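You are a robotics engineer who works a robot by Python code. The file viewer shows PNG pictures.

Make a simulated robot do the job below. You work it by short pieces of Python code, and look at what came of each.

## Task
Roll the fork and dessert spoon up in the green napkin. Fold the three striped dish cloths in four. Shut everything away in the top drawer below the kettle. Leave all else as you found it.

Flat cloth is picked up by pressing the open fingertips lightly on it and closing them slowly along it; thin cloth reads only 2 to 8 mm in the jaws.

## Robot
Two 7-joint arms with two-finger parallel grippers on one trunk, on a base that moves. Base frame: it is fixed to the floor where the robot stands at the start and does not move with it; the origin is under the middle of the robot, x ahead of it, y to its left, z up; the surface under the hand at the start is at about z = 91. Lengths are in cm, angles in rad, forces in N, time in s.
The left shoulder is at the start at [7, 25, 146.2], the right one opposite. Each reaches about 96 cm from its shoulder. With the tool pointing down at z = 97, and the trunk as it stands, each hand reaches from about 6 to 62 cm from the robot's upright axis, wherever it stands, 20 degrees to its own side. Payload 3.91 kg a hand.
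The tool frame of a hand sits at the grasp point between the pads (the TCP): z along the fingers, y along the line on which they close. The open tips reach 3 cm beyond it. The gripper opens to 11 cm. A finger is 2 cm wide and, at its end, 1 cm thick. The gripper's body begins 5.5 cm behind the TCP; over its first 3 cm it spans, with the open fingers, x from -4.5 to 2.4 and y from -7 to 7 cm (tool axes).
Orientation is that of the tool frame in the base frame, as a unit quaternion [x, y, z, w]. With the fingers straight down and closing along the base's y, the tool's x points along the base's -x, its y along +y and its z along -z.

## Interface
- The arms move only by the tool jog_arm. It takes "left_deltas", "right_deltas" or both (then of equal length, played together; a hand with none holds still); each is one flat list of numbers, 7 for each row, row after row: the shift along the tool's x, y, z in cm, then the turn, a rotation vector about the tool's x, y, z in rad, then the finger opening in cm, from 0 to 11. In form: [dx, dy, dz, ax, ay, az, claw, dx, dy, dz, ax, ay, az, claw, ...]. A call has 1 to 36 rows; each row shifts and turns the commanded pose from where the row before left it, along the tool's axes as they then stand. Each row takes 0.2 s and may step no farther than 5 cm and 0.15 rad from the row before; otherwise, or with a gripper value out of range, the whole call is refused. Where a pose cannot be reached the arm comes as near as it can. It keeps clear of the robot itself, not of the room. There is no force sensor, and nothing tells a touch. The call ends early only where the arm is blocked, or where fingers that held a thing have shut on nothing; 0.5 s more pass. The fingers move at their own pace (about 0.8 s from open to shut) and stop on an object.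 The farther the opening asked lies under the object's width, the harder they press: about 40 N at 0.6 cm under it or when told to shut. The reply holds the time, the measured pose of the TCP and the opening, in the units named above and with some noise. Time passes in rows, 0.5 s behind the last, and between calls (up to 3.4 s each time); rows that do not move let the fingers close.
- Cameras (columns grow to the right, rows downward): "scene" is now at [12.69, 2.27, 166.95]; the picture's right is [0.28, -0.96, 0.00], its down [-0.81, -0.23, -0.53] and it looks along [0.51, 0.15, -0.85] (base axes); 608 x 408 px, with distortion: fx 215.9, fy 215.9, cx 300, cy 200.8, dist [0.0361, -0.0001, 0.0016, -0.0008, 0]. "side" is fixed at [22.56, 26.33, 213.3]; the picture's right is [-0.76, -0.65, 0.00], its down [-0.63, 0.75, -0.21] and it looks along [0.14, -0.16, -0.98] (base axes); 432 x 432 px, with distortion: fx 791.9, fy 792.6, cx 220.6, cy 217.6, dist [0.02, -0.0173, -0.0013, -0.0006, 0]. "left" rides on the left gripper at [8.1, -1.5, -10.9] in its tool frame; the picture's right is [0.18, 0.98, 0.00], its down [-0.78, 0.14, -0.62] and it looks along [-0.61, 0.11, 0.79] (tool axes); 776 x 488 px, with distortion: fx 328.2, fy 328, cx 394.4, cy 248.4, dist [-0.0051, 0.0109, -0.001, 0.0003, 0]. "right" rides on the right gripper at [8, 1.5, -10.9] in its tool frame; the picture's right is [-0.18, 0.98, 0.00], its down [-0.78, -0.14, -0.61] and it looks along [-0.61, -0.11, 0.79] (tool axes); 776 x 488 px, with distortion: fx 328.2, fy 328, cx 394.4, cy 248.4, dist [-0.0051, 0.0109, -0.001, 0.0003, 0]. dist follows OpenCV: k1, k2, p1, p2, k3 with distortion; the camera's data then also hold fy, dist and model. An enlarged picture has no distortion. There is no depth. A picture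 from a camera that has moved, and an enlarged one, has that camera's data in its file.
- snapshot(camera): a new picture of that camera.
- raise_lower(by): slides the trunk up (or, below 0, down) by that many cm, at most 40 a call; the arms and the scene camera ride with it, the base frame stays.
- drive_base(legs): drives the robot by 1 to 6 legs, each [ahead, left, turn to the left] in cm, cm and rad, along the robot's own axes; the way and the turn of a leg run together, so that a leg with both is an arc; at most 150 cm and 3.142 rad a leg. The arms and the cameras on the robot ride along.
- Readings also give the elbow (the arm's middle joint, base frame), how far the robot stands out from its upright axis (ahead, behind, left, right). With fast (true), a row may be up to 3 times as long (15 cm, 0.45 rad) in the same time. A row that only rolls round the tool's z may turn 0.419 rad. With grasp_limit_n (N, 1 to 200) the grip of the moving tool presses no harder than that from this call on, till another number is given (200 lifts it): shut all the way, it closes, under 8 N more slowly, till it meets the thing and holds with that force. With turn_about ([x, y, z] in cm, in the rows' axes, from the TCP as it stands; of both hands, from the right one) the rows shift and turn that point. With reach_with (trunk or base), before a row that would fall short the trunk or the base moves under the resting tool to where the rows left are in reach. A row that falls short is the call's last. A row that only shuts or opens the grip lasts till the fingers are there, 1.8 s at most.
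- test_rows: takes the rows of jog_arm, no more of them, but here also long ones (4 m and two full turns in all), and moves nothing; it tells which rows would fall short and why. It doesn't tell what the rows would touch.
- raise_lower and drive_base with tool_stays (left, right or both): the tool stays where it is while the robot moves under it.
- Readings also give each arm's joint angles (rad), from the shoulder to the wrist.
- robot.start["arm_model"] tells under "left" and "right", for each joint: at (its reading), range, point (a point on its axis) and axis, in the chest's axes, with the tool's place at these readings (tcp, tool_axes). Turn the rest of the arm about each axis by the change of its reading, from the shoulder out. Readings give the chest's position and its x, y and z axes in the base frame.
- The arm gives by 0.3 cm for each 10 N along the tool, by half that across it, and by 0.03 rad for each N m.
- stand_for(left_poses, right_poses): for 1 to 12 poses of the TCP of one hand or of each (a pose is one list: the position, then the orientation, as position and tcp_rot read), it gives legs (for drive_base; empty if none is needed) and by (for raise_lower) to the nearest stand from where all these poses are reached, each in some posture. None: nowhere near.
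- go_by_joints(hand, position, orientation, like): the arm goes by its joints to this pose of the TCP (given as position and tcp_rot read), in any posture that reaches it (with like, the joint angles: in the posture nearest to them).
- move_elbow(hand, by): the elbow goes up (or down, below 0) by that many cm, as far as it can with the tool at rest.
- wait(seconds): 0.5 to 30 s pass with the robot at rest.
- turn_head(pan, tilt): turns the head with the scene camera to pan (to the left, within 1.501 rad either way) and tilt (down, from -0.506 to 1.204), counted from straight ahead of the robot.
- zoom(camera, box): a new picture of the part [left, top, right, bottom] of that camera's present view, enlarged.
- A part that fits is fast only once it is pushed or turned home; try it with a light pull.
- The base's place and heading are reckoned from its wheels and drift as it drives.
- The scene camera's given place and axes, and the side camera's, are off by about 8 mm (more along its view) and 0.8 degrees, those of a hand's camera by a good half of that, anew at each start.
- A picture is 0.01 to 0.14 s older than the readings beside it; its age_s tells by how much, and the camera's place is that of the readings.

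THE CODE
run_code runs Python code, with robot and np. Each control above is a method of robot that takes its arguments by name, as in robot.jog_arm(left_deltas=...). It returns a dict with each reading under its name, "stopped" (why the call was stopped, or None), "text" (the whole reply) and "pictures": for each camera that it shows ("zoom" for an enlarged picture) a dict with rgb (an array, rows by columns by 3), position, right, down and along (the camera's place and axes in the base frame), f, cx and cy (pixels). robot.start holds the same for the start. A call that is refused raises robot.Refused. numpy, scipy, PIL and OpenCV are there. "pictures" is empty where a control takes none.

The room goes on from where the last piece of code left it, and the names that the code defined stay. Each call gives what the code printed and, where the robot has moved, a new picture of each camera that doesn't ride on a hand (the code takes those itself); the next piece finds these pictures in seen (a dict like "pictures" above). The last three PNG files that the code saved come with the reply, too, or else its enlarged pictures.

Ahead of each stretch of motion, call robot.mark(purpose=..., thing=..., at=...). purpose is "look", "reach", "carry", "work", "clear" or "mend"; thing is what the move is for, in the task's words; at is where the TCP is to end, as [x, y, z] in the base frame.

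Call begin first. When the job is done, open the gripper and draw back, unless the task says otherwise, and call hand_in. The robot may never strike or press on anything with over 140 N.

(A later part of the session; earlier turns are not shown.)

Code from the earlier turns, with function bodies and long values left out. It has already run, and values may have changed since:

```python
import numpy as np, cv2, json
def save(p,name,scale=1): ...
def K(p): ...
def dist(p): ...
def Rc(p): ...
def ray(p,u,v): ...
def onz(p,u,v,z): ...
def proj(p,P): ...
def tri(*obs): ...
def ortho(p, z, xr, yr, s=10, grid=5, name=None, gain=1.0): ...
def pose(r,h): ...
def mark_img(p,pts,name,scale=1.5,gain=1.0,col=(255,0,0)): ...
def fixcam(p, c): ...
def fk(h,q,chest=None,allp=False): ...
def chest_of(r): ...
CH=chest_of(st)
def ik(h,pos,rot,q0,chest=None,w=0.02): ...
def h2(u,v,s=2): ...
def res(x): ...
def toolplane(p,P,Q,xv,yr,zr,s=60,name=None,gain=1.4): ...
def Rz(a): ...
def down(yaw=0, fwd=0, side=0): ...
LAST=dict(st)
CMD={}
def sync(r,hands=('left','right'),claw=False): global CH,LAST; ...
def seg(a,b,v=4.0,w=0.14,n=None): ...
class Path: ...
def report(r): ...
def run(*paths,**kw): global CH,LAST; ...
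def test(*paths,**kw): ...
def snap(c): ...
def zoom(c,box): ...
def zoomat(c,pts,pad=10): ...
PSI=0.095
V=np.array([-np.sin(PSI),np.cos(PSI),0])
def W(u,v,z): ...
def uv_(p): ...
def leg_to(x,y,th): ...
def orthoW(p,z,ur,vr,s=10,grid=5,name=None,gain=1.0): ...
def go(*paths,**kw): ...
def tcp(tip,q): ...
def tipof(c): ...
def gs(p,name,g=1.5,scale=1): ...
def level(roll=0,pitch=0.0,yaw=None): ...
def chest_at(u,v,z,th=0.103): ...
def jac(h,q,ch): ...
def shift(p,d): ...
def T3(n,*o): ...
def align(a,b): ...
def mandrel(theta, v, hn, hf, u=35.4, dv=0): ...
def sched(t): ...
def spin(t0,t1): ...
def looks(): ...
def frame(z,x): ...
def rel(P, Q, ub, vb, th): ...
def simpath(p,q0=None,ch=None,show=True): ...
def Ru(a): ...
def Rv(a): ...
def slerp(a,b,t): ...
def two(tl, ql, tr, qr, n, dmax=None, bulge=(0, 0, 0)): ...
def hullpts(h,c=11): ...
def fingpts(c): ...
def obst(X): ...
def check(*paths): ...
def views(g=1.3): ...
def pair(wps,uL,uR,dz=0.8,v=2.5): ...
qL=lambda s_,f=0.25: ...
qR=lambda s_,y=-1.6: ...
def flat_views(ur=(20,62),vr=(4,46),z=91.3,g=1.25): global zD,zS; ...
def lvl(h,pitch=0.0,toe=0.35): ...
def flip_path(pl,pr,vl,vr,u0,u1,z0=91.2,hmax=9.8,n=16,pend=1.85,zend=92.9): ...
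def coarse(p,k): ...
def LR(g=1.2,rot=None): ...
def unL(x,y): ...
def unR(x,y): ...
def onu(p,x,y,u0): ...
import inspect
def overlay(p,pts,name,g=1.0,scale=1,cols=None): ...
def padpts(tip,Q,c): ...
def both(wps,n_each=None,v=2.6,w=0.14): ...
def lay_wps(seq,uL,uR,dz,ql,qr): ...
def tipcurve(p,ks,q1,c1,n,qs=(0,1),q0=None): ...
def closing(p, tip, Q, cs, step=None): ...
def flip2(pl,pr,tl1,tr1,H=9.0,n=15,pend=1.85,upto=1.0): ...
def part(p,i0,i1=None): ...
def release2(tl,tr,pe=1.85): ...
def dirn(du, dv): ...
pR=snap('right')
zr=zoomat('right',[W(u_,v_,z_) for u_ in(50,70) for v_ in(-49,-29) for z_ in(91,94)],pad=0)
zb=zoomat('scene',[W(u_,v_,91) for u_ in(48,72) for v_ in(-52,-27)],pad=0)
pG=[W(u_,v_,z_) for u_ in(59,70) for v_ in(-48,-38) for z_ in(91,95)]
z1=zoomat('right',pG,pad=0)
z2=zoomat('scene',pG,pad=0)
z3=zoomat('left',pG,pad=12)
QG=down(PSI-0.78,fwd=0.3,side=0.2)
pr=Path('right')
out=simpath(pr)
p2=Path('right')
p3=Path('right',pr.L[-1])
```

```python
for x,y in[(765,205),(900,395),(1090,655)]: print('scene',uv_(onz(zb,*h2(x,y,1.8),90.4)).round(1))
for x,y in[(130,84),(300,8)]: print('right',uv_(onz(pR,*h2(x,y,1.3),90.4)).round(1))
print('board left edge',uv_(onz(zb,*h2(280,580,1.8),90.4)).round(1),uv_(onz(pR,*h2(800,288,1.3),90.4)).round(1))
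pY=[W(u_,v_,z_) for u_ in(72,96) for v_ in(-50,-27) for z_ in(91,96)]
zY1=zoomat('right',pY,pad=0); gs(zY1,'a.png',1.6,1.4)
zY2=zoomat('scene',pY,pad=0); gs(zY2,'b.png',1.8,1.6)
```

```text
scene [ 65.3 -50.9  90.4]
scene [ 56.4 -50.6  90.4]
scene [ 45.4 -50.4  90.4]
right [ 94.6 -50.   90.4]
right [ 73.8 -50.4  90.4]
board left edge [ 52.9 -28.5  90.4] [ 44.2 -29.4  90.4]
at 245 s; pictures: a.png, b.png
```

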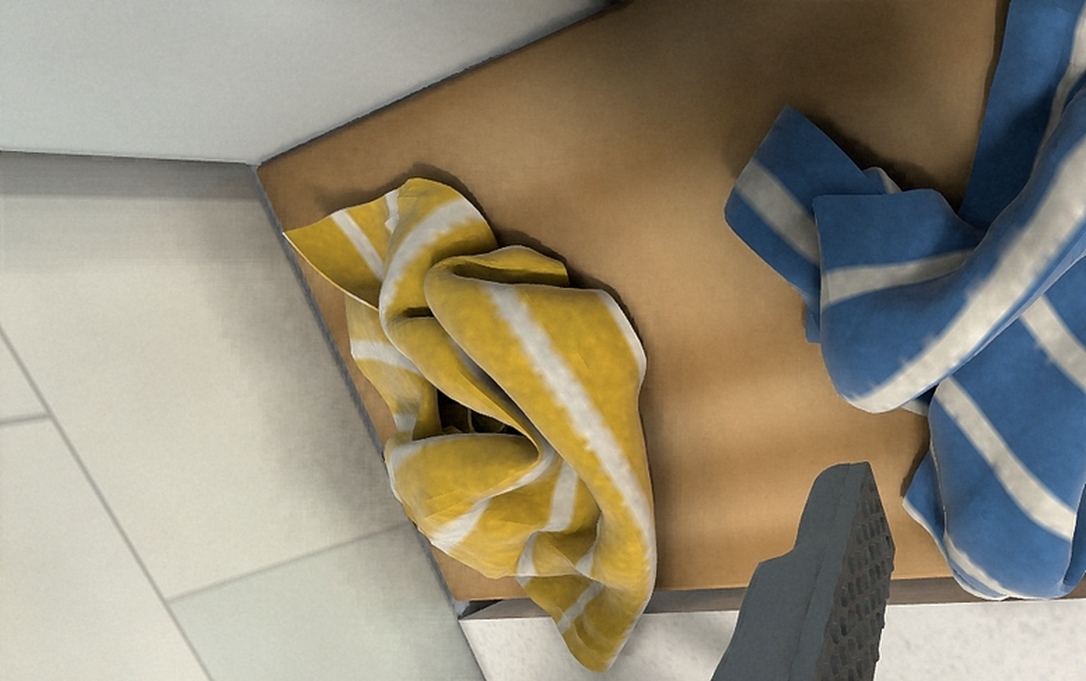

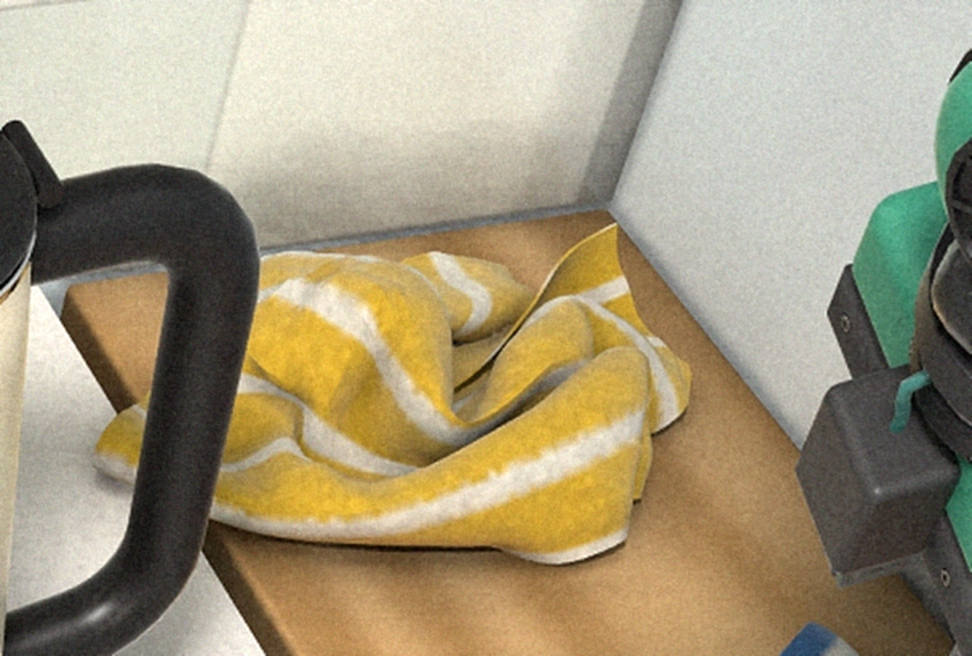

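```python
YC=T3('yellow corner',(zY1,*h2(283,233,1.4)),(zY2,*h2(615,225,1.6)))
T3('yellow hem',(zY1,*h2(646,360,1.4)),(zY2,*h2(552,562,1.6)))
QG=down(PSI-0.78,fwd=0.4,side=0.15)
pr=Path('right'); tipcurve(pr,[tipof(pr.end),W(53.3,-38.8,102.5),W(51.5,-41.6,99.5)],QG,4.5,17)
check(pr)
robot.mark(purpose='reach',thing='blue striped dish cloth',at=list(tcp(W(63,-41.6,99.5),QG)))
r=go(pr)
def drive(legs,**kw):
    global LAST,CH
    r=robot.drive_base(legs=legs,**kw); LAST=r; CH=chest_of(r); sync(r); report(r); return r
def lift(by,**kw):
    global LAST,CH
    r=robot.raise_lower(by=by,**kw); LAST=r; CH=chest_of(r); sync(r); report(r); return r
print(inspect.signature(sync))
r=drive([[11.5,0,0]])
print(uv_(tipof(CMD['right'])),CMD['right'][2],CMD['left'][2])
pR=snap('right'); gs(pR,'R.png',1.5,1.3)
z1b=zoomat('right',pG,pad=0); gs(z1b,'a.png',1.8,1.4)
z2b=zoomat('scene',pG,pad=5); gs(z2b,'b.png',1.8,1.6)
```

```text
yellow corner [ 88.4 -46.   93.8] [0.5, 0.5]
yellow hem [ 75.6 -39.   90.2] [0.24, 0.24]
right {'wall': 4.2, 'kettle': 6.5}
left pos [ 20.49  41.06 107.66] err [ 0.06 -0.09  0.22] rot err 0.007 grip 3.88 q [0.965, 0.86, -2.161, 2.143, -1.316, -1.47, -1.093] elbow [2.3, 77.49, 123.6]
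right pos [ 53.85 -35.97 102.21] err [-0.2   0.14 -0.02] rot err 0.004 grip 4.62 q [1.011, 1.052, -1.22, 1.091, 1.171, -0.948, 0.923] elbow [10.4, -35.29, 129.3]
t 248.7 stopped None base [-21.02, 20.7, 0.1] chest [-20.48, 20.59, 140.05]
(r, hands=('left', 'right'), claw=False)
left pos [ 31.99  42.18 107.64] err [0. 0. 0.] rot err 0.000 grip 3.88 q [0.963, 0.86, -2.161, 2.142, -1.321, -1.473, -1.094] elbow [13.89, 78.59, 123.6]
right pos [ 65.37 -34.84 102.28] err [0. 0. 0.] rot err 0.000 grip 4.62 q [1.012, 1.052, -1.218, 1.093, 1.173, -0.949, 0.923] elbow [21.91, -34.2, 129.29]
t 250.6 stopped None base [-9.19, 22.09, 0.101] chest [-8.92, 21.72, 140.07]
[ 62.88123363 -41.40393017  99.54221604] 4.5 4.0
at 251 s; pictures: scene, side, R.png, a.png, b.png
```

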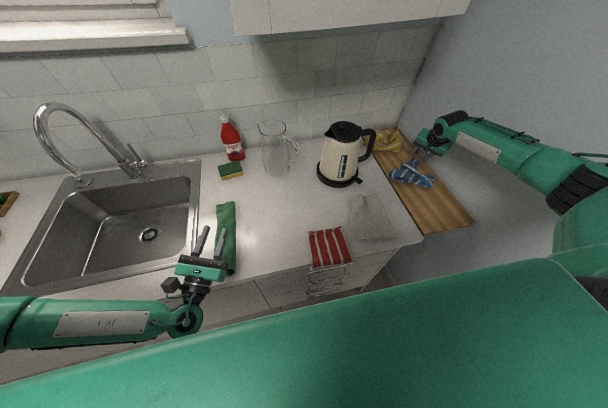

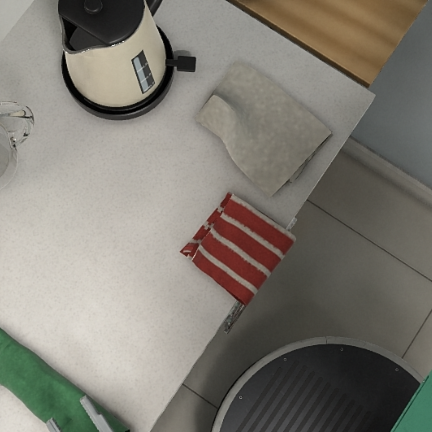

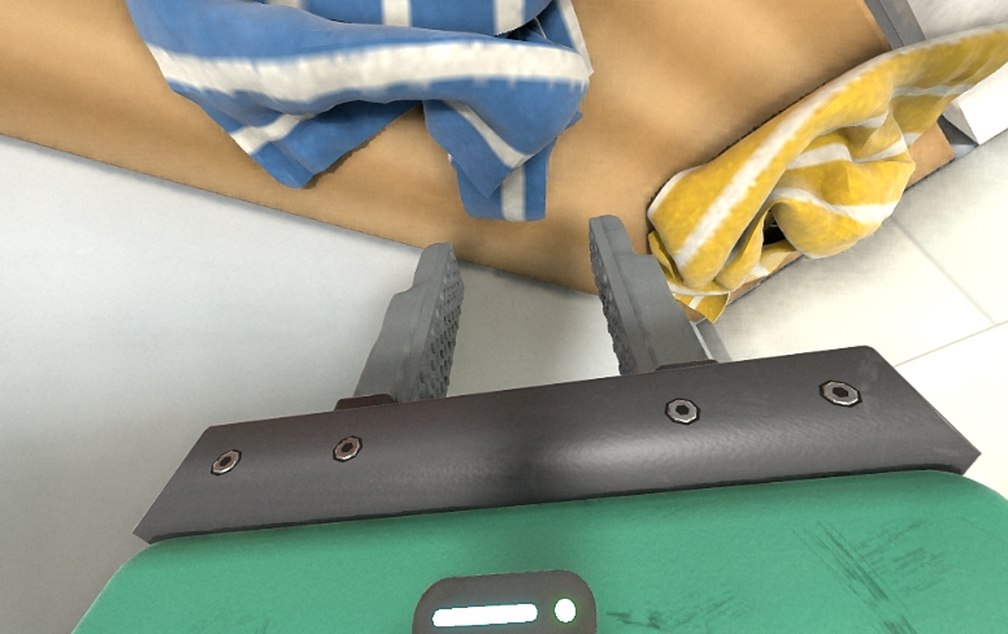

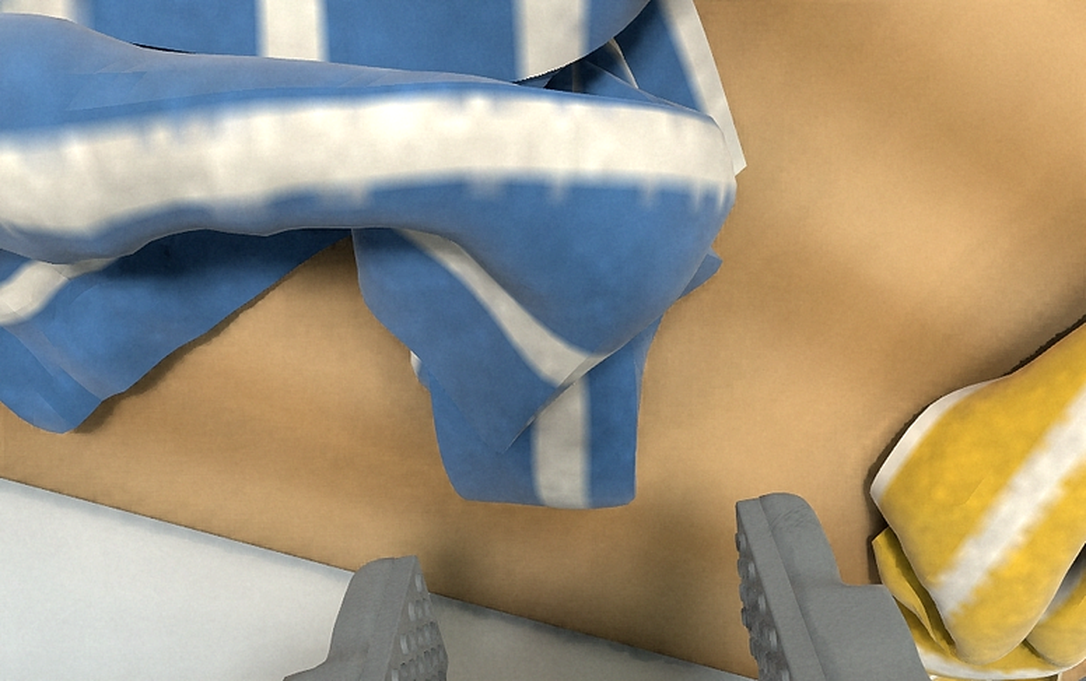

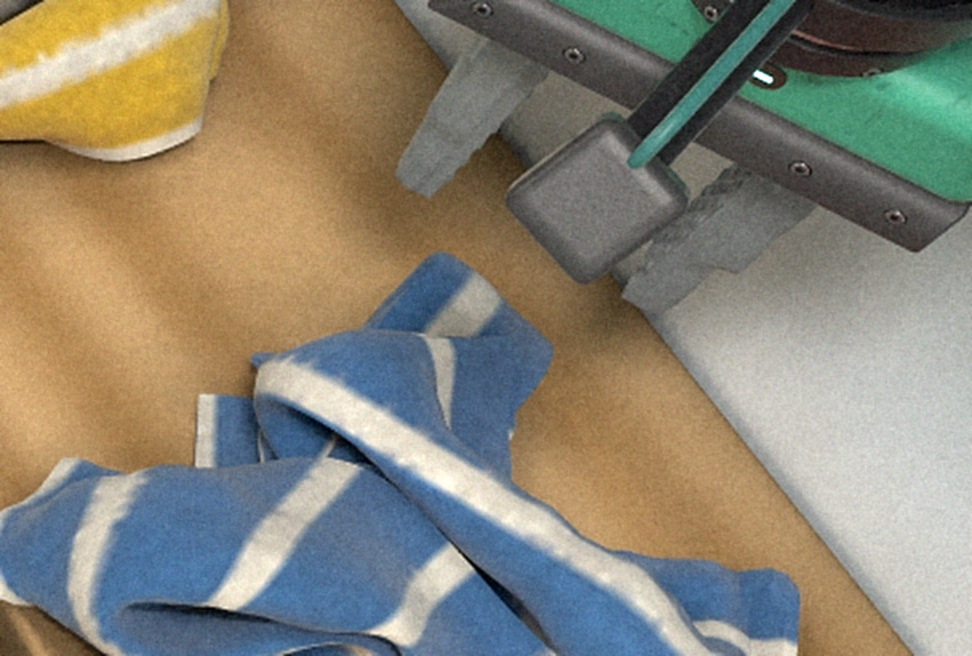

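```python
G=T3('G',(z1,*h2(567,353,1.4)),(z1b,*h2(503,452,1.4)))
T3('s1',(z1,*h2(582,485,1.4)),(z1b,*h2(566,381,1.4)))
T3('s2',(z1,*h2(582,545,1.4)),(z1b,*h2(603,355,1.4)))
T3('side',(z1,*h2(788,337,1.4)),(z1b,*h2(365,300,1.4)))
T3('E s1',(z1,*h2(460,283,1.4)),(z1b,*h2(540,503,1.4)))
T3('E s2',(z1,*h2(427,332,1.4)),(z1b,*h2(590,505,1.4)))
T3('E',(z1,*h2(520,190,1.4)),(z1b,*h2(463,497,1.4)))
T3('B',(z1,*h2(412,380,1.4)),(z1b,*h2(635,500,1.4)))
def ray_plane(p,xy,p2,a,b):
    n=np.cross(ray(p2,*a),ray(p2,*b)); o2=np.array(p2['position']); o=np.array(p['position']); d=ray(p,*xy); return o+d*((o2-o)@n)/(d@n)
for xy in[(534,450),(536,420)]: print('E under',uv_(ray_plane(z1b,h2(*xy,1.4),z1,h2(505,335,1.4),h2(572,392,1.4))).round(1))
for xy in[(587,440),(587,380)]: print('E under2',uv_(ray_plane(z1b,h2(*xy,1.4),z1,h2(500,410,1.4),h2(578,470,1.4))).round(1))
T3('G scene',(z2b,*h2(497,337,1.6)),(z1b,*h2(503,452,1.4)))
```

```text
G [ 63.  -42.4  95.4] [0.04, 0.04]
s1 [ 63.  -40.5  95.8] [0.09, 0.09]
s2 [ 63.  -39.6  96.2] [0.09, 0.09]
side [ 60.4 -42.2  92.9] [0.05, 0.05]
E s1 [ 65.2 -43.9  94.4] [0.15, 0.15]
E s2 [ 66.  -43.3  94.7] [0.1, 0.1]
E [ 64.3 -45.1  93.5] [0.16, 0.16]
B [ 66.5 -42.7  94.9] [0.0, 0.0]
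E under [ 63.5 -42.2  95.3]
E under [ 63.5 -41.9  94.8]
E under2 [ 64.3 -41.5  95.4]
E under2 [ 64.  -40.9  94.6]
G scene [ 65.9 -45.2  91.1] [0.14, 0.14]
at 251 s; pictures: none, as the robot has not moved
```

```python
for zz in(90.0,90.5,91.0):
    print(zz,'A new right',uv_(onz(z1b,*h2(745,167,1.4),zz)).round(1),'new scene',uv_(onz(z2b,*h2(199,394,1.6),zz)).round(1),'old scene',uv_(onz(z2,*h2(84,429,1.6),zz)).round(1))
for x,y in[(0,133),(300,214),(590,293)]: print('wall',uv_(onz(pR,*h2(x,y,1.3),90.4)).round(1))
for zz in(93,94,95): print(zz,'G new right',uv_(onz(z1b,*h2(503,452,1.4),zz)).round(1),'old right',uv_(onz(z1,*h2(567,353,1.4),zz)).round(1),' s1 new r',uv_(onz(z1b,*h2(585,367,1.4),zz+.5)).round(1),'old r',uv_(onz(z1,*h2(582,515,1.4),zz+.5)).round(1),'new s',uv_(onz(z2b,*h2(437,338,1.6),zz+.5)).round(1),'old s',uv_(onz(z2,*h2(398,330,1.6),zz+.5)).round(1))
z3=zoomat('left',pG,pad=12); gs(z3,'c.png',1.3,1.4)
print(uv_(z1b['position']),uv_(z1['position']),uv_(z2b['position']),uv_(z3['position']))
```

```text
90.0 A new right [ 67.  -37.7  90. ] new scene [ 66.6 -37.6  90. ] old scene [ 66.8 -37.3  90. ]
90.5 A new right [ 66.7 -37.6  90.5] new scene [ 66.2 -37.2  90.5] old scene [ 66.3 -36.9  90.5]
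91.0 A new right [ 66.4 -37.5  91. ] new scene [ 65.7 -36.8  91. ] old scene [ 65.7 -36.5  91. ]
wall [ 47.3 -51.1  90.4]
wall [ 57.6 -51.   90.4]
wall [ 79.7 -50.8  90.4]
93 G new right [ 64.5 -44.   93. ] old right [ 64.6 -42.7  93. ]  s1 new r [ 64.5 -41.2  93.5] old r [ 64.7 -40.1  93.5] new s [ 64.2 -41.4  93.5] old s [ 64.6 -41.2  93.5]
94 G new right [ 63.9 -43.3  94. ] old right [ 63.9 -42.6  94. ]  s1 new r [ 63.9 -40.7  94.5] old r [ 64.  -40.1  94.5] new s [ 63.4 -40.5  94.5] old s [ 63.5 -40.3  94.5]
95 G new right [ 63.2 -42.7  95. ] old right [ 63.3 -42.5  95. ]  s1 new r [ 63.2 -40.2  95.5] old r [ 63.4 -40.   95.5] new s [ 62.5 -39.6  95.5] old s [ 62.5 -39.4  95.5]
[ 54.12430174 -33.36925271 108.95266798] [ 49.19242715 -39.32094802 117.57585767] [  6.04600007  20.85877428 161.32371044] [ 24.96735104  44.03964491 112.94537367]
at 251 s; pictures: c.png
```

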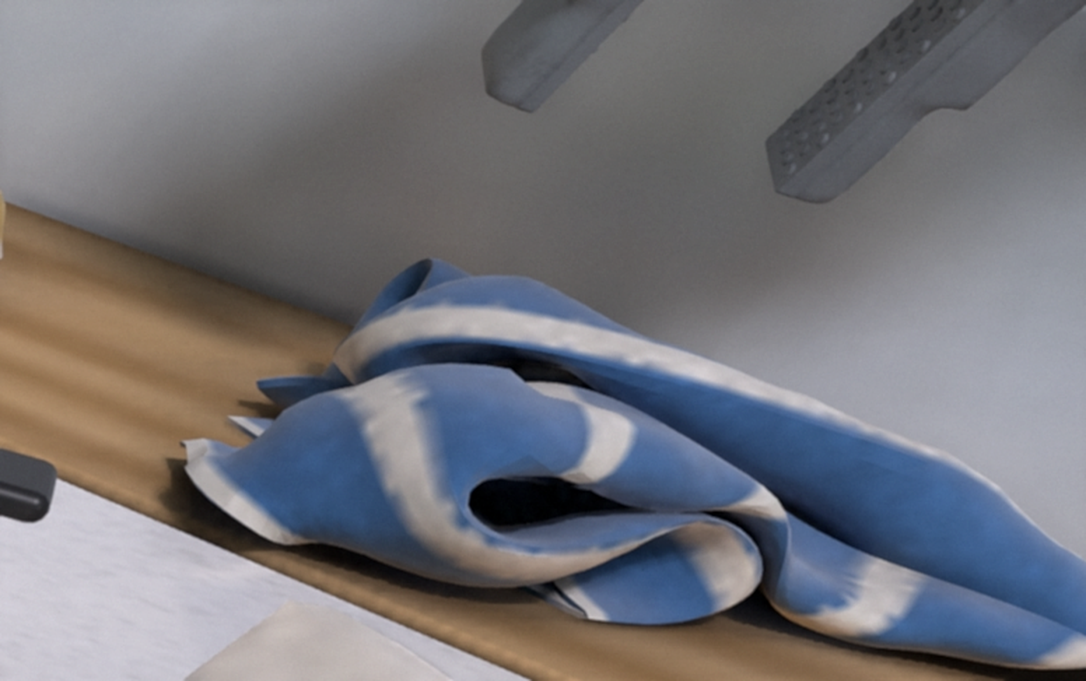

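```python
def onv(p,x,y,v0):
    d=ray(p,x,y); o=np.array(p['position']); return o+d*(v0-o@V)/(d@V)
tp=tipof(CMD['right']); Q=CMD['right'][1]
for s_,xy in((1,(515,100)),(-1,(803,192))):
    f=tp+Q.apply([0,s_*2.8,0]); print('finger told',uv_(f).round(1),'left cam',uv_(onv(z3,*h2(*xy,1.4),f@V)).round(1))
print('top',uv_(onv(z3,*h2(470,277,1.4),-39.5)).round(1),'B',uv_(onv(z3,*h2(430,260,1.4),-43.5)).round(1),'A',uv_(onv(z3,*h2(230,417,1.4),-37.5)).round(1))
tG=W(62.95,-42.25,93.3)
overlay(z1b,padpts(tG,QG,4.0)+padpts(tG,QG,0.2),'a.png',1.6,1.4)
```

```text
finger told [ 64.8 -39.4 100. ] left cam [ 65.3 -39.4  98.4]
finger told [ 60.9 -43.4  99.1] left cam [ 61.3 -43.4  97.6]
top [ 64.5 -39.5  94.5] B [ 67.3 -43.5  93.7] A [ 66.7 -37.5  90.3]
at 251 s; pictures: a.png
```

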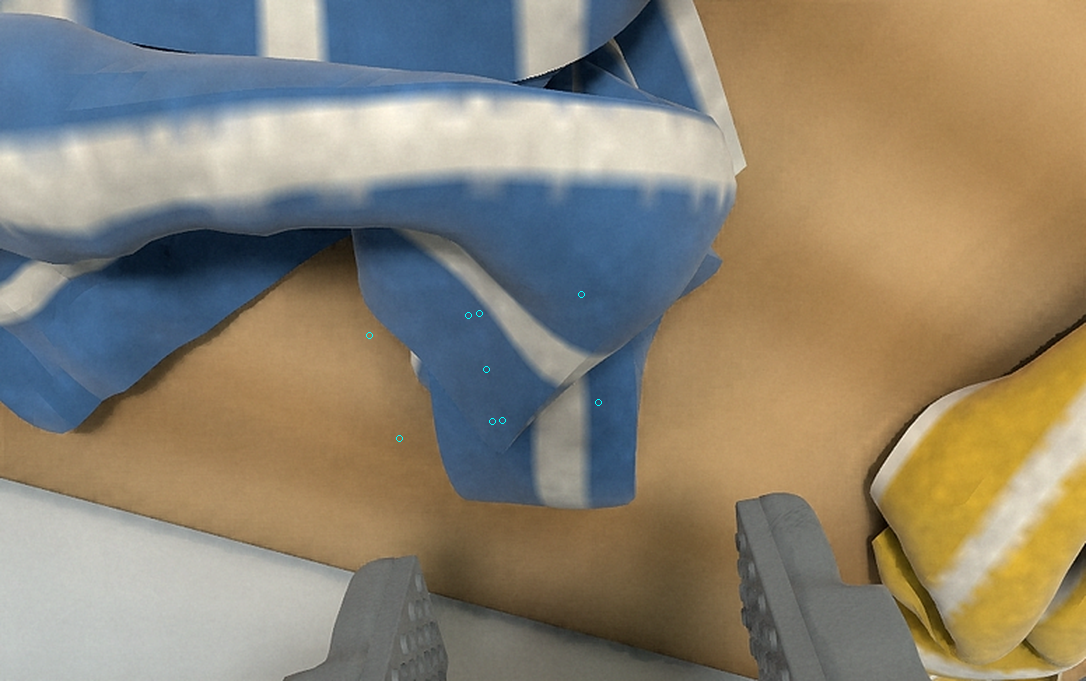

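```python
t1=W(62.5,-41.85,96.6)
pr=Path('right').to(tcp(t1,QG),QG,4.2,v=1.5)
r=go(pr)
z1c=zoomat('right',[W(u_,v_,z_) for u_ in(60,66.5) for v_ in(-45.5,-38.5) for z_ in(93,96)],pad=0); gs(z1c,'a.png',1.6,1.4)
z3=zoomat('left',pG,pad=8); gs(z3,'c.png',1.3,1.4)
```

```text
left pos [ 32.01  42.18 107.61] err [ 0.02  0.   -0.03] rot err 0.000 grip 3.88 q [0.963, 0.86, -2.161, 2.142, -1.319, -1.471, -1.093] elbow [13.81, 78.6, 123.6]
right pos [ 65.03 -35.35  99.32] err [ 0.01 -0.04 -0.01] rot err 0.007 grip 4.32 q [0.97, 1.028, -1.215, 1.04, 1.178, -0.897, 0.901] elbow [22.01, -33.6, 128.11]
t 251.6 stopped None base [-9.21, 22.09, 0.101] chest [-8.93, 21.71, 140.07]
at 252 s; pictures: scene, side, a.png, c.png
```

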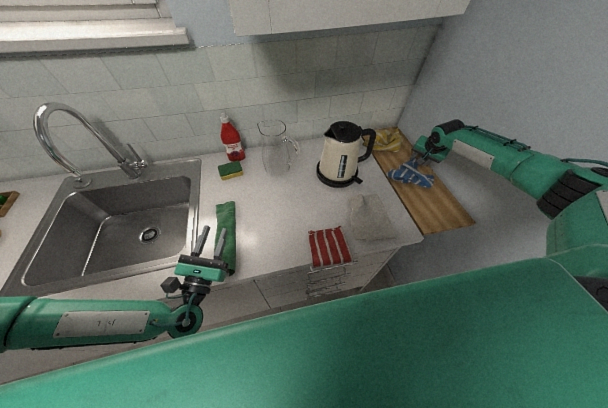

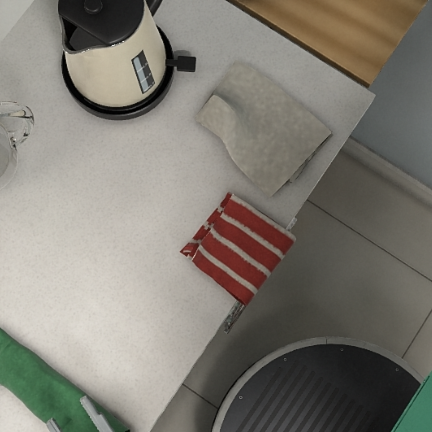

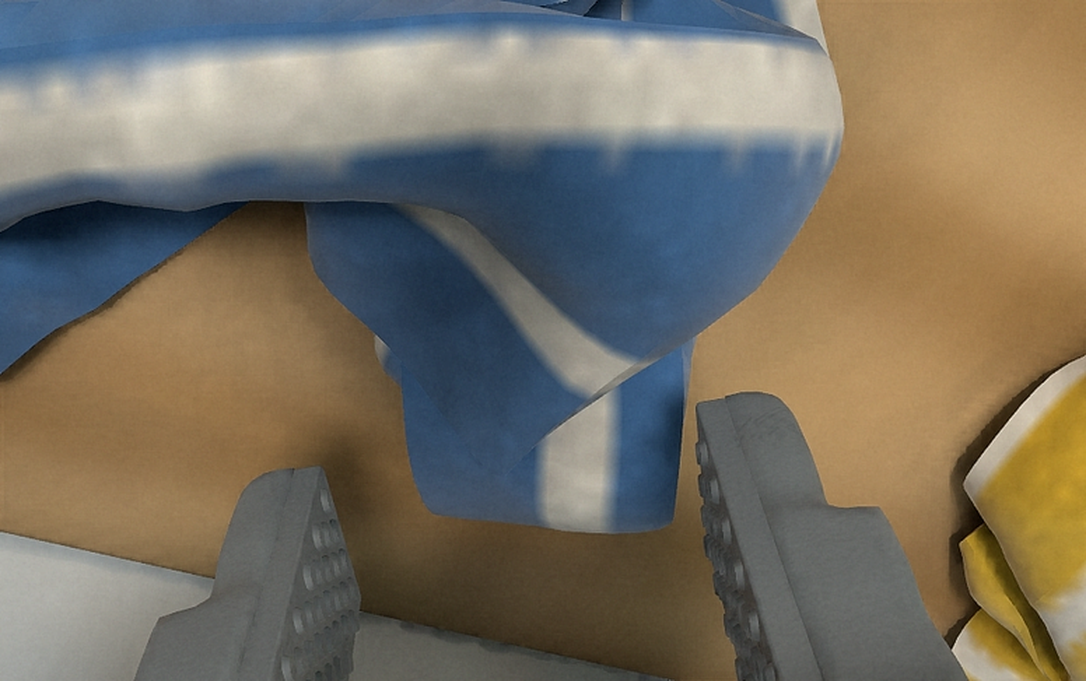

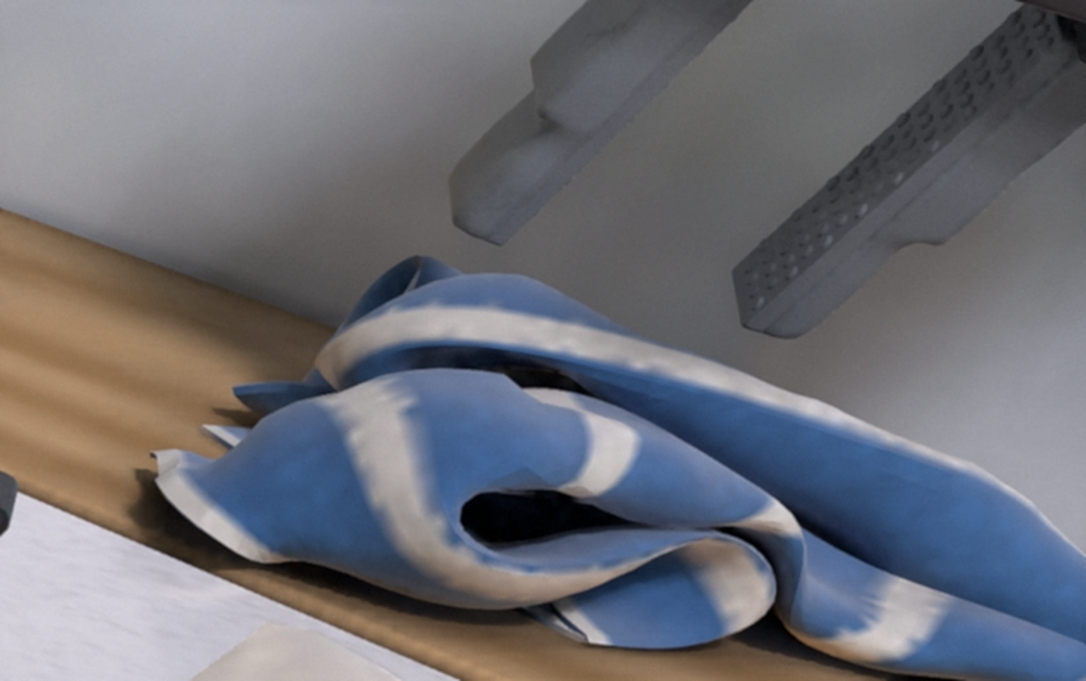

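```python
gs(z1c,'a.png',2.3,1.4)
T3('s1',(z1b,*h2(566,381,1.4)),(z1c,*h2(592,399,1.4)))
T3('s2',(z1b,*h2(603,355,1.4)),(z1c,*h2(643,362,1.4)))
T3('G',(z1b,*h2(503,452,1.4)),(z1c,*h2(503,480,1.4)))
T3('E s1',(z1b,*h2(540,503,1.4)),(z1c,*h2(546,527,1.4)))
T3('E s2',(z1b,*h2(590,505,1.4)),(z1c,*h2(611,531,1.4)))
T3('side',(z1b,*h2(365,300,1.4)),(z1c,*h2(314,268,1.4)))
for zz in (94,94.5,95,95.5): print(uv_(onz(z1c,*h2(503,480,1.4),zz)).round(1))
tG=W(62.6,-41.95,94.0)
overlay(z1c,padpts(tG,QG,4.0)+padpts(tG,QG,0.2),'a.png',2.2,1.4)
```

```text
s1 [ 62.8 -40.4  95.9] [0.05, 0.05]
s2 [ 63.3 -39.9  95.6] [0.04, 0.04]
G [ 62.8 -42.3  95.6] [0.0, 0.0]
E s1 [ 64.9 -43.6  94.7] [0.04, 0.04]
E s2 [ 65.7 -43.1  94.9] [0.01, 0.01]
side [ 60.6 -42.4  92.6] [0.01, 0.01]
[ 64.2 -43.6  94. ]
[ 63.8 -43.2  94.5]
[ 63.4 -42.8  95. ]
[ 62.9 -42.4  95.5]
at 252 s; pictures: a.png
```

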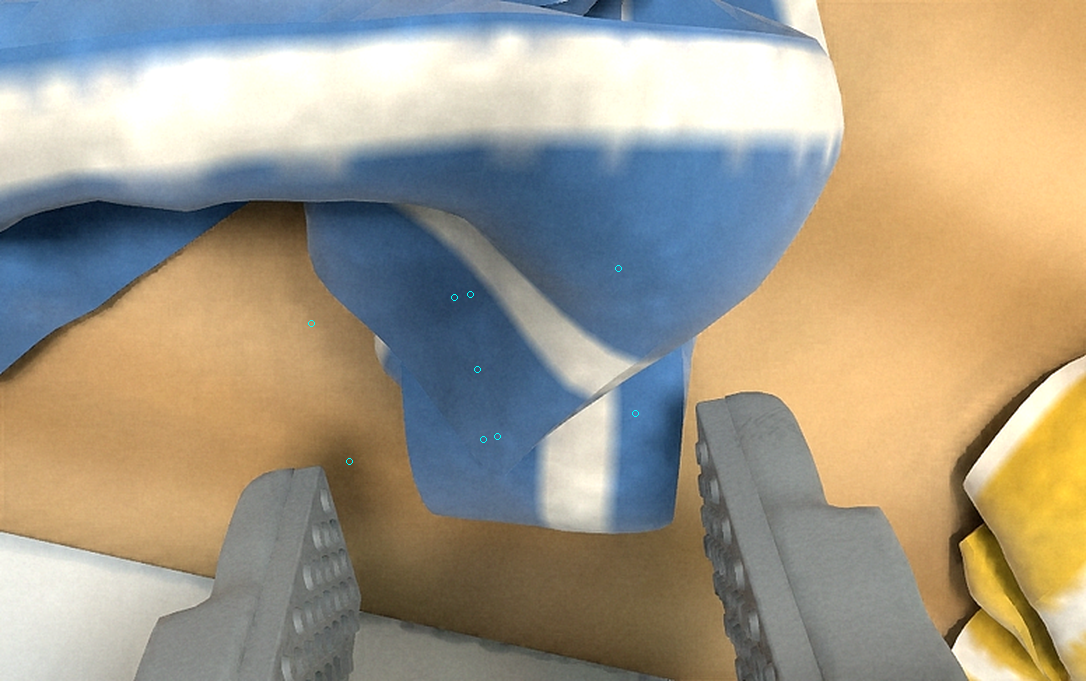

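```python
QG2=down(PSI-1.0,fwd=0.4,side=0.1)
tG=W(62.3,-41.9,94.05)
pr=Path('right').to(tcp(tG+W(0.1,0,1.2),QG2),QG2,3.8,n=2).to(tcp(tG,QG2),QG2,3.5,n=2)
closing(pr,tG,QG2,[2.7,1.9,1.1,0,0,0])
check(pr)
r=go(pr)
z1d=zoom('right',[250,40,550,260]); gs(z1d,'a.png',2.0,1.4)
z3=zoomat('left',pG,pad=8); gs(z3,'c.png',1.3,1.4)
z2b=zoomat('scene',pG,pad=5); gs(z2b,'b.png',1.8,1.6)
```

```text
right {'wall': 4.9, 'kettle': 5.2}
left pos [ 31.99  42.19 107.61] err [ 0.    0.01 -0.03] rot err 0.000 grip 3.88 q [0.963, 0.86, -2.161, 2.142, -1.319, -1.471, -1.093] elbow [13.81, 78.6, 123.6]
right pos [ 65.02 -35.04  96.79] err [-0.04  0.01 -0.01] rot err 0.005 grip 0.3 q [0.969, 0.955, -1.234, 0.977, 1.038, -0.97, 1.175] elbow [23.81, -31.68, 126.71]
t 253.9 stopped None base [-9.21, 22.09, 0.101] chest [-8.94, 21.73, 140.07]
at 254 s; pictures: scene, side, a.png, c.png, b.png
```

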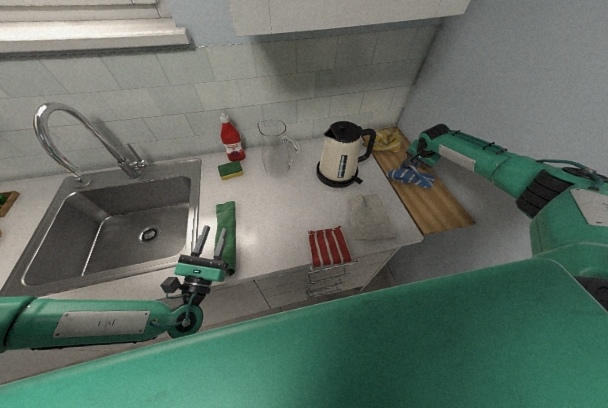

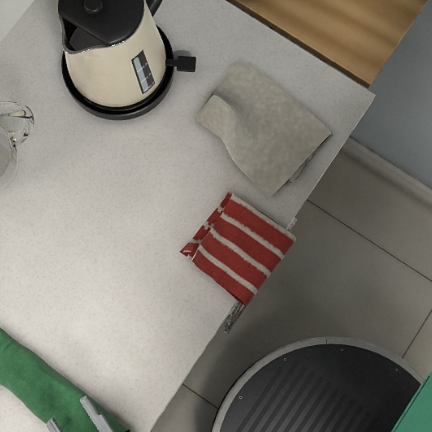

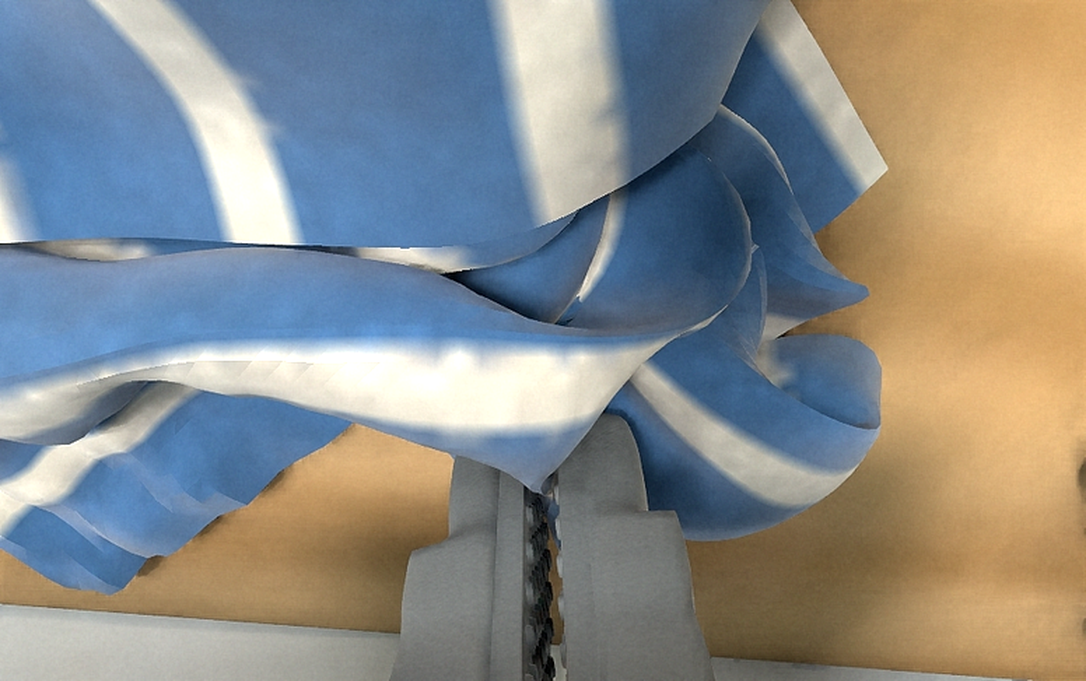

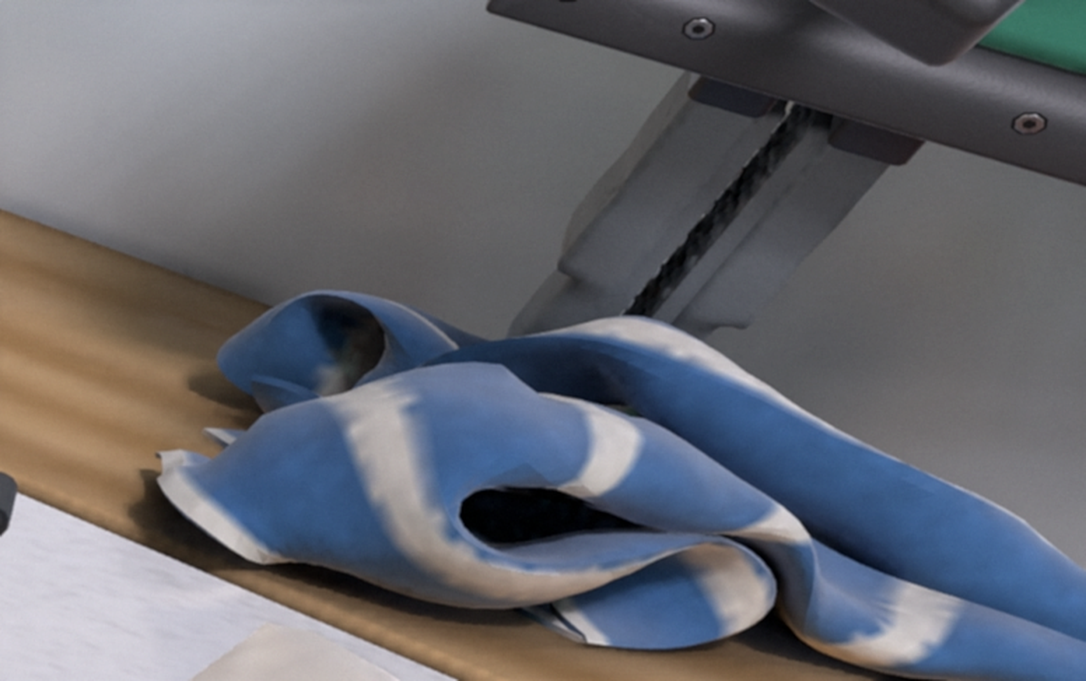

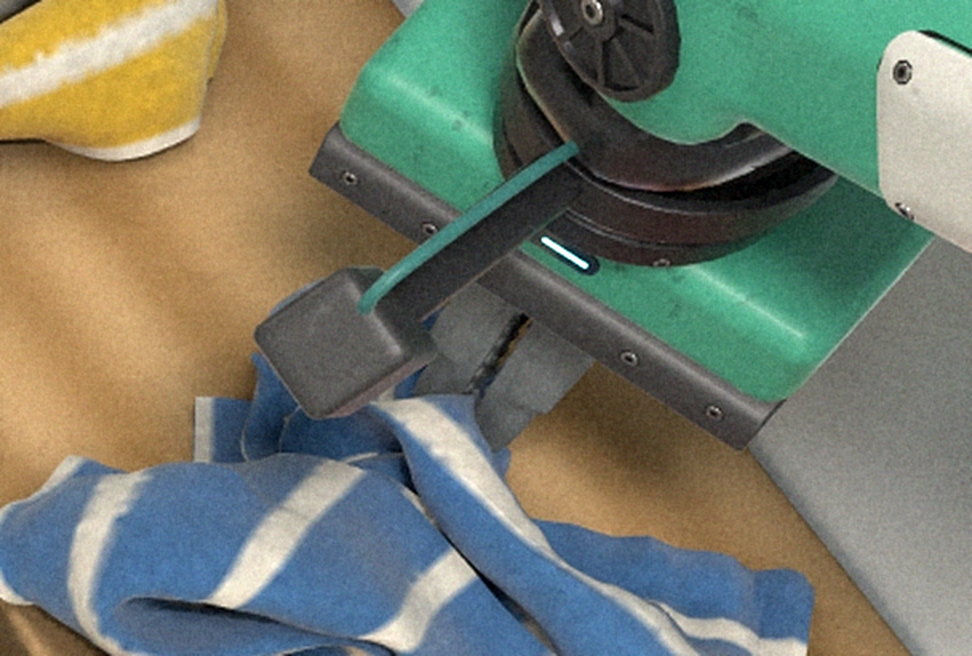

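```python
QT=down(PSI-0.5,fwd=0.8)
pr=Path('right').to(tcp(tG+W(-0.2,0.3,2),QG2),QG2,0,n=1)
tipcurve(pr,[tipof(pr.end),W(61,-40.5,104),W(59.5,-39,120),W(58,-37,133)],QT,0,12,qs=(0.2,1))
test(pr); simpath(pr); check(pr)
robot.mark(purpose='carry',thing='blue striped dish cloth',at=list(pr.end[0]))
r=go(pr)
def hangviews(tp=None,g=1.4):
    global hL,hS,hR
    tp=uv_(tipof(CMD['right'])) if tp is None else tp
    pts=[W(tp[0]+a,tp[1]+b,tp[2]+c) for a in(-9,9) for b in(-9,9) for c in(2,-38)]
    hL=zoomat('left',pts,pad=0); hS=zoomat('scene',pts,pad=0); hR=snap('right')
    gs(hL,'a.png',g*0.85,1.6); gs(hS,'b.png',g*1.1,2); gs(hR,'c.png',g,1.3)
hangviews()
```

```text
every row is in reach
[ 0.99  0.97 -1.23  1.02  1.03 -1.01  1.2 ] e0.0 elbow [ 20. -35. 127.] wrist [ 56. -35. 116.]
[ 1.04  1.06 -1.22  1.19  1.03 -1.13  1.24] e0.0 elbow [ 19. -37. 130.] wrist [ 55. -35. 122.]
[ 1.09  1.15 -1.2   1.35  0.99 -1.18  1.23] e0.0 elbow [ 17. -38. 132.] wrist [ 53. -33. 128.]
[ 1.15  1.22 -1.18  1.49  0.96 -1.22  1.17] e0.0 elbow [ 15. -39. 134.] wrist [ 51. -32. 133.]
[ 1.21  1.28 -1.16  1.6   0.94 -1.26  1.09] e0.0 elbow [ 13. -40. 136.] wrist [ 49. -31. 138.]
[ 1.27  1.32 -1.12  1.69  0.94 -1.29  1.  ] e0.0 elbow [ 11. -41. 137.] wrist [ 46. -30. 143.]
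[ 1.34  1.35 -1.08  1.75  0.95 -1.32  0.89] e0.0 elbow [ 10. -41. 139.] wrist [ 44. -29. 148.]
[ 1.34  1.35 -1.08  1.75  0.95 -1.32  0.89] e0.0 elbow [ 10. -41. 139.] wrist [ 44. -29. 148.]
right {'cupb': 4.4, 'wall': 6.1, 'kettle': 4.5}
left pos [ 31.96  42.2  107.62] err [-0.03  0.02 -0.02] rot err 0.003 grip 3.88 q [0.963, 0.859, -2.161, 2.138, -1.319, -1.471, -1.091] elbow [13.9, 78.61, 123.71]
right pos [ 59.25 -30.41 135.16] err [-0.02  0.07  0.07] rot err 0.003 grip 0.3 q [1.323, 1.356, -1.061, 1.759, 0.949, -1.325, 0.885] elbow [13.99, -39.89, 138.6]
t 257.0 stopped None base [-9.21, 22.09, 0.101] chest [-9.05, 21.73, 140.16]
at 257 s; pictures: scene, side, a.png, b.png, c.png
```

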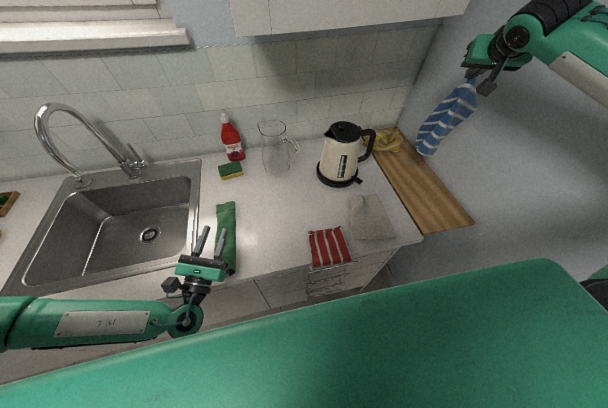

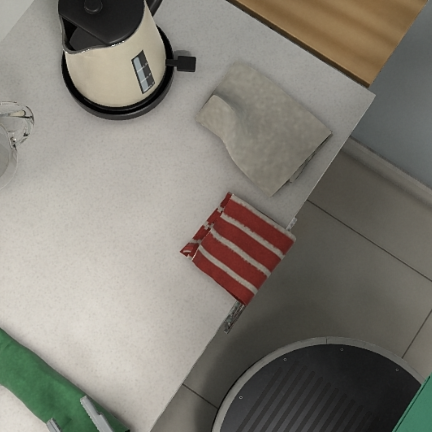

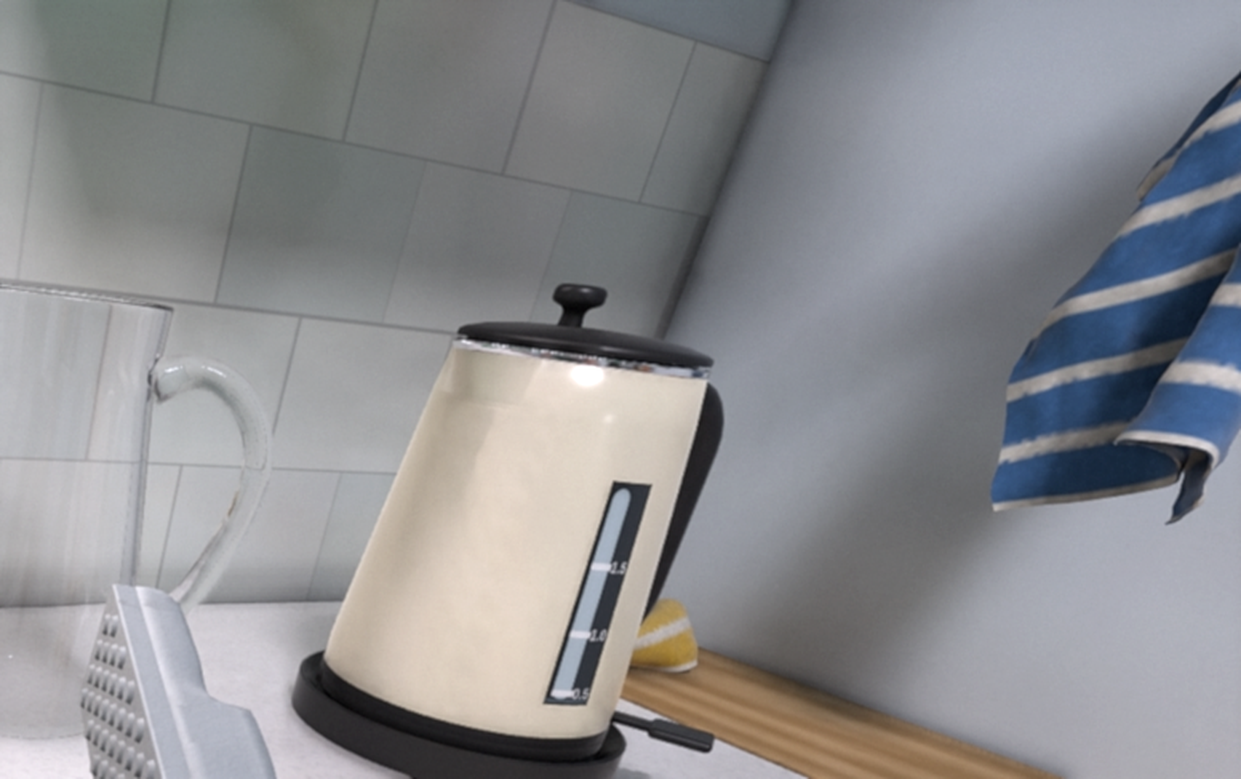

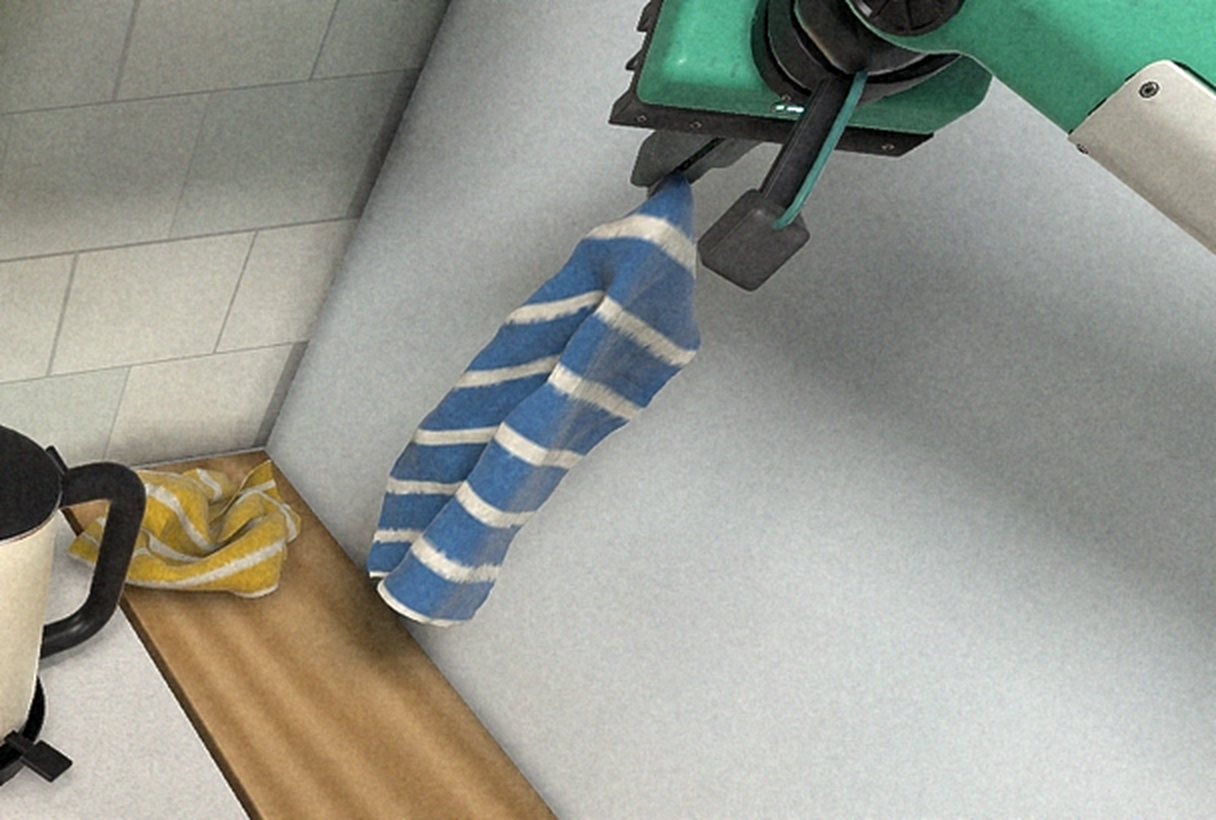

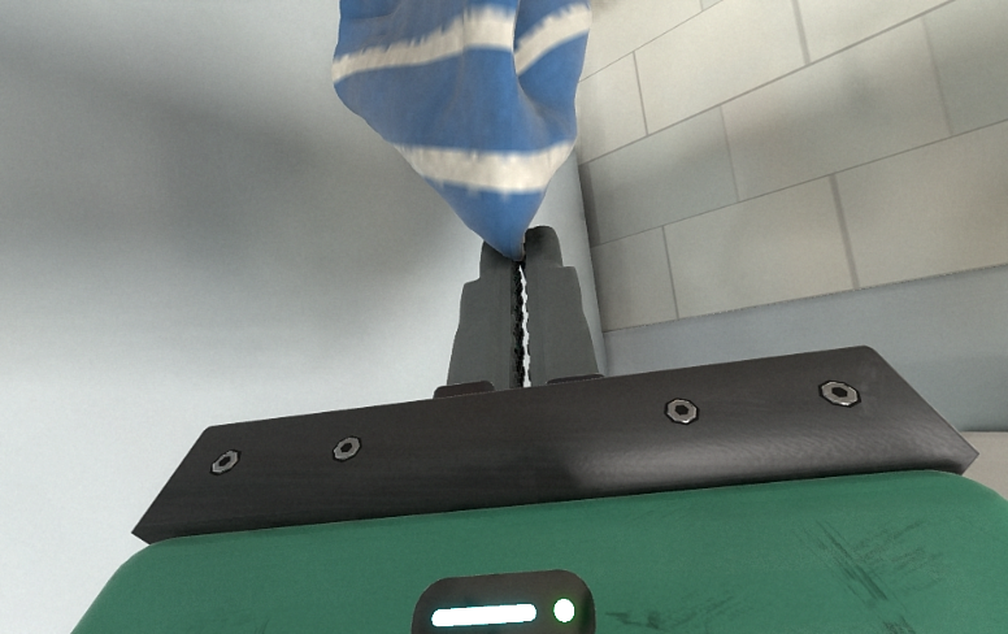

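```python
robot.mark(purpose='carry',thing='blue striped dish cloth',at=list(W(44,16,129)))
r=drive([leg_to(-21.02,20.7,0.1)])
print(uv_(tipof(CMD['right'])),uv_(tipof(CMD['left'])))
QT2=down(PSI+1.1,fwd=0.45)
pr=Path('right'); tipcurve(pr,[tipof(pr.end),W(45.5,-10,130.5),W(44,16,127)],QT2,0,16)
test(pr); simpath(pr); check(pr)
```

```text
left pos [ 24.7   41.37 107.61] err [0. 0. 0.] rot err 0.000 grip 3.88 q [0.963, 0.859, -2.161, 2.138, -1.319, -1.471, -1.091] elbow [6.6, 77.79, 123.7]
right pos [ 52.02 -31.25 135.11] err [0. 0. 0.] rot err 0.000 grip 0.3 q [1.323, 1.356, -1.061, 1.759, 0.949, -1.325, 0.887] elbow [6.72, -40.72, 138.59]
t 261.8 stopped stopped in leg 1: the robot was blocked (the scanner: something stands in an arm's way); the commanded pose is now the measured one base [-16.85, 21.36, 0.094] chest [-16.31, 20.86, 140.16]
[ 50.70538846 -37.0833749  133.01992105] [ 31.2707434   37.80502104 108.17738422]
every row is in reach
[ 1.32  1.35 -1.06  1.82  0.99 -1.33  0.84] e0.0 elbow [  3. -41. 138.] wrist [ 36. -27. 148.]
[ 1.33  1.33 -1.06  1.98  1.11 -1.33  0.71] e0.0 elbow [  4. -41. 138.] wrist [ 33. -21. 148.]
[ 1.35  1.24 -1.07  2.07  1.22 -1.36  0.58] e0.0 elbow [  7. -40. 138.] wrist [ 33. -15. 148.]
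[ 1.37  1.08 -1.09  2.08  1.31 -1.39  0.45] e0.0 elbow [ 13. -37. 137.] wrist [ 34.  -9. 148.]
[ 1.39  0.87 -1.13  2.02  1.39 -1.42  0.3 ] e0.0 elbow [ 19. -32. 136.] wrist [ 36.  -1. 148.]
[ 1.4   0.63 -1.18  1.88  1.47 -1.44  0.11] e0.0 elbow [ 26. -25. 135.] wrist [ 40.   7. 147.]
[ 1.4   0.63 -1.18  1.88  1.47 -1.44  0.11] e0.0 elbow [ 26. -25. 135.] wrist [ 40.   7. 147.]
right {}
at 262 s; pictures: scene, side
```

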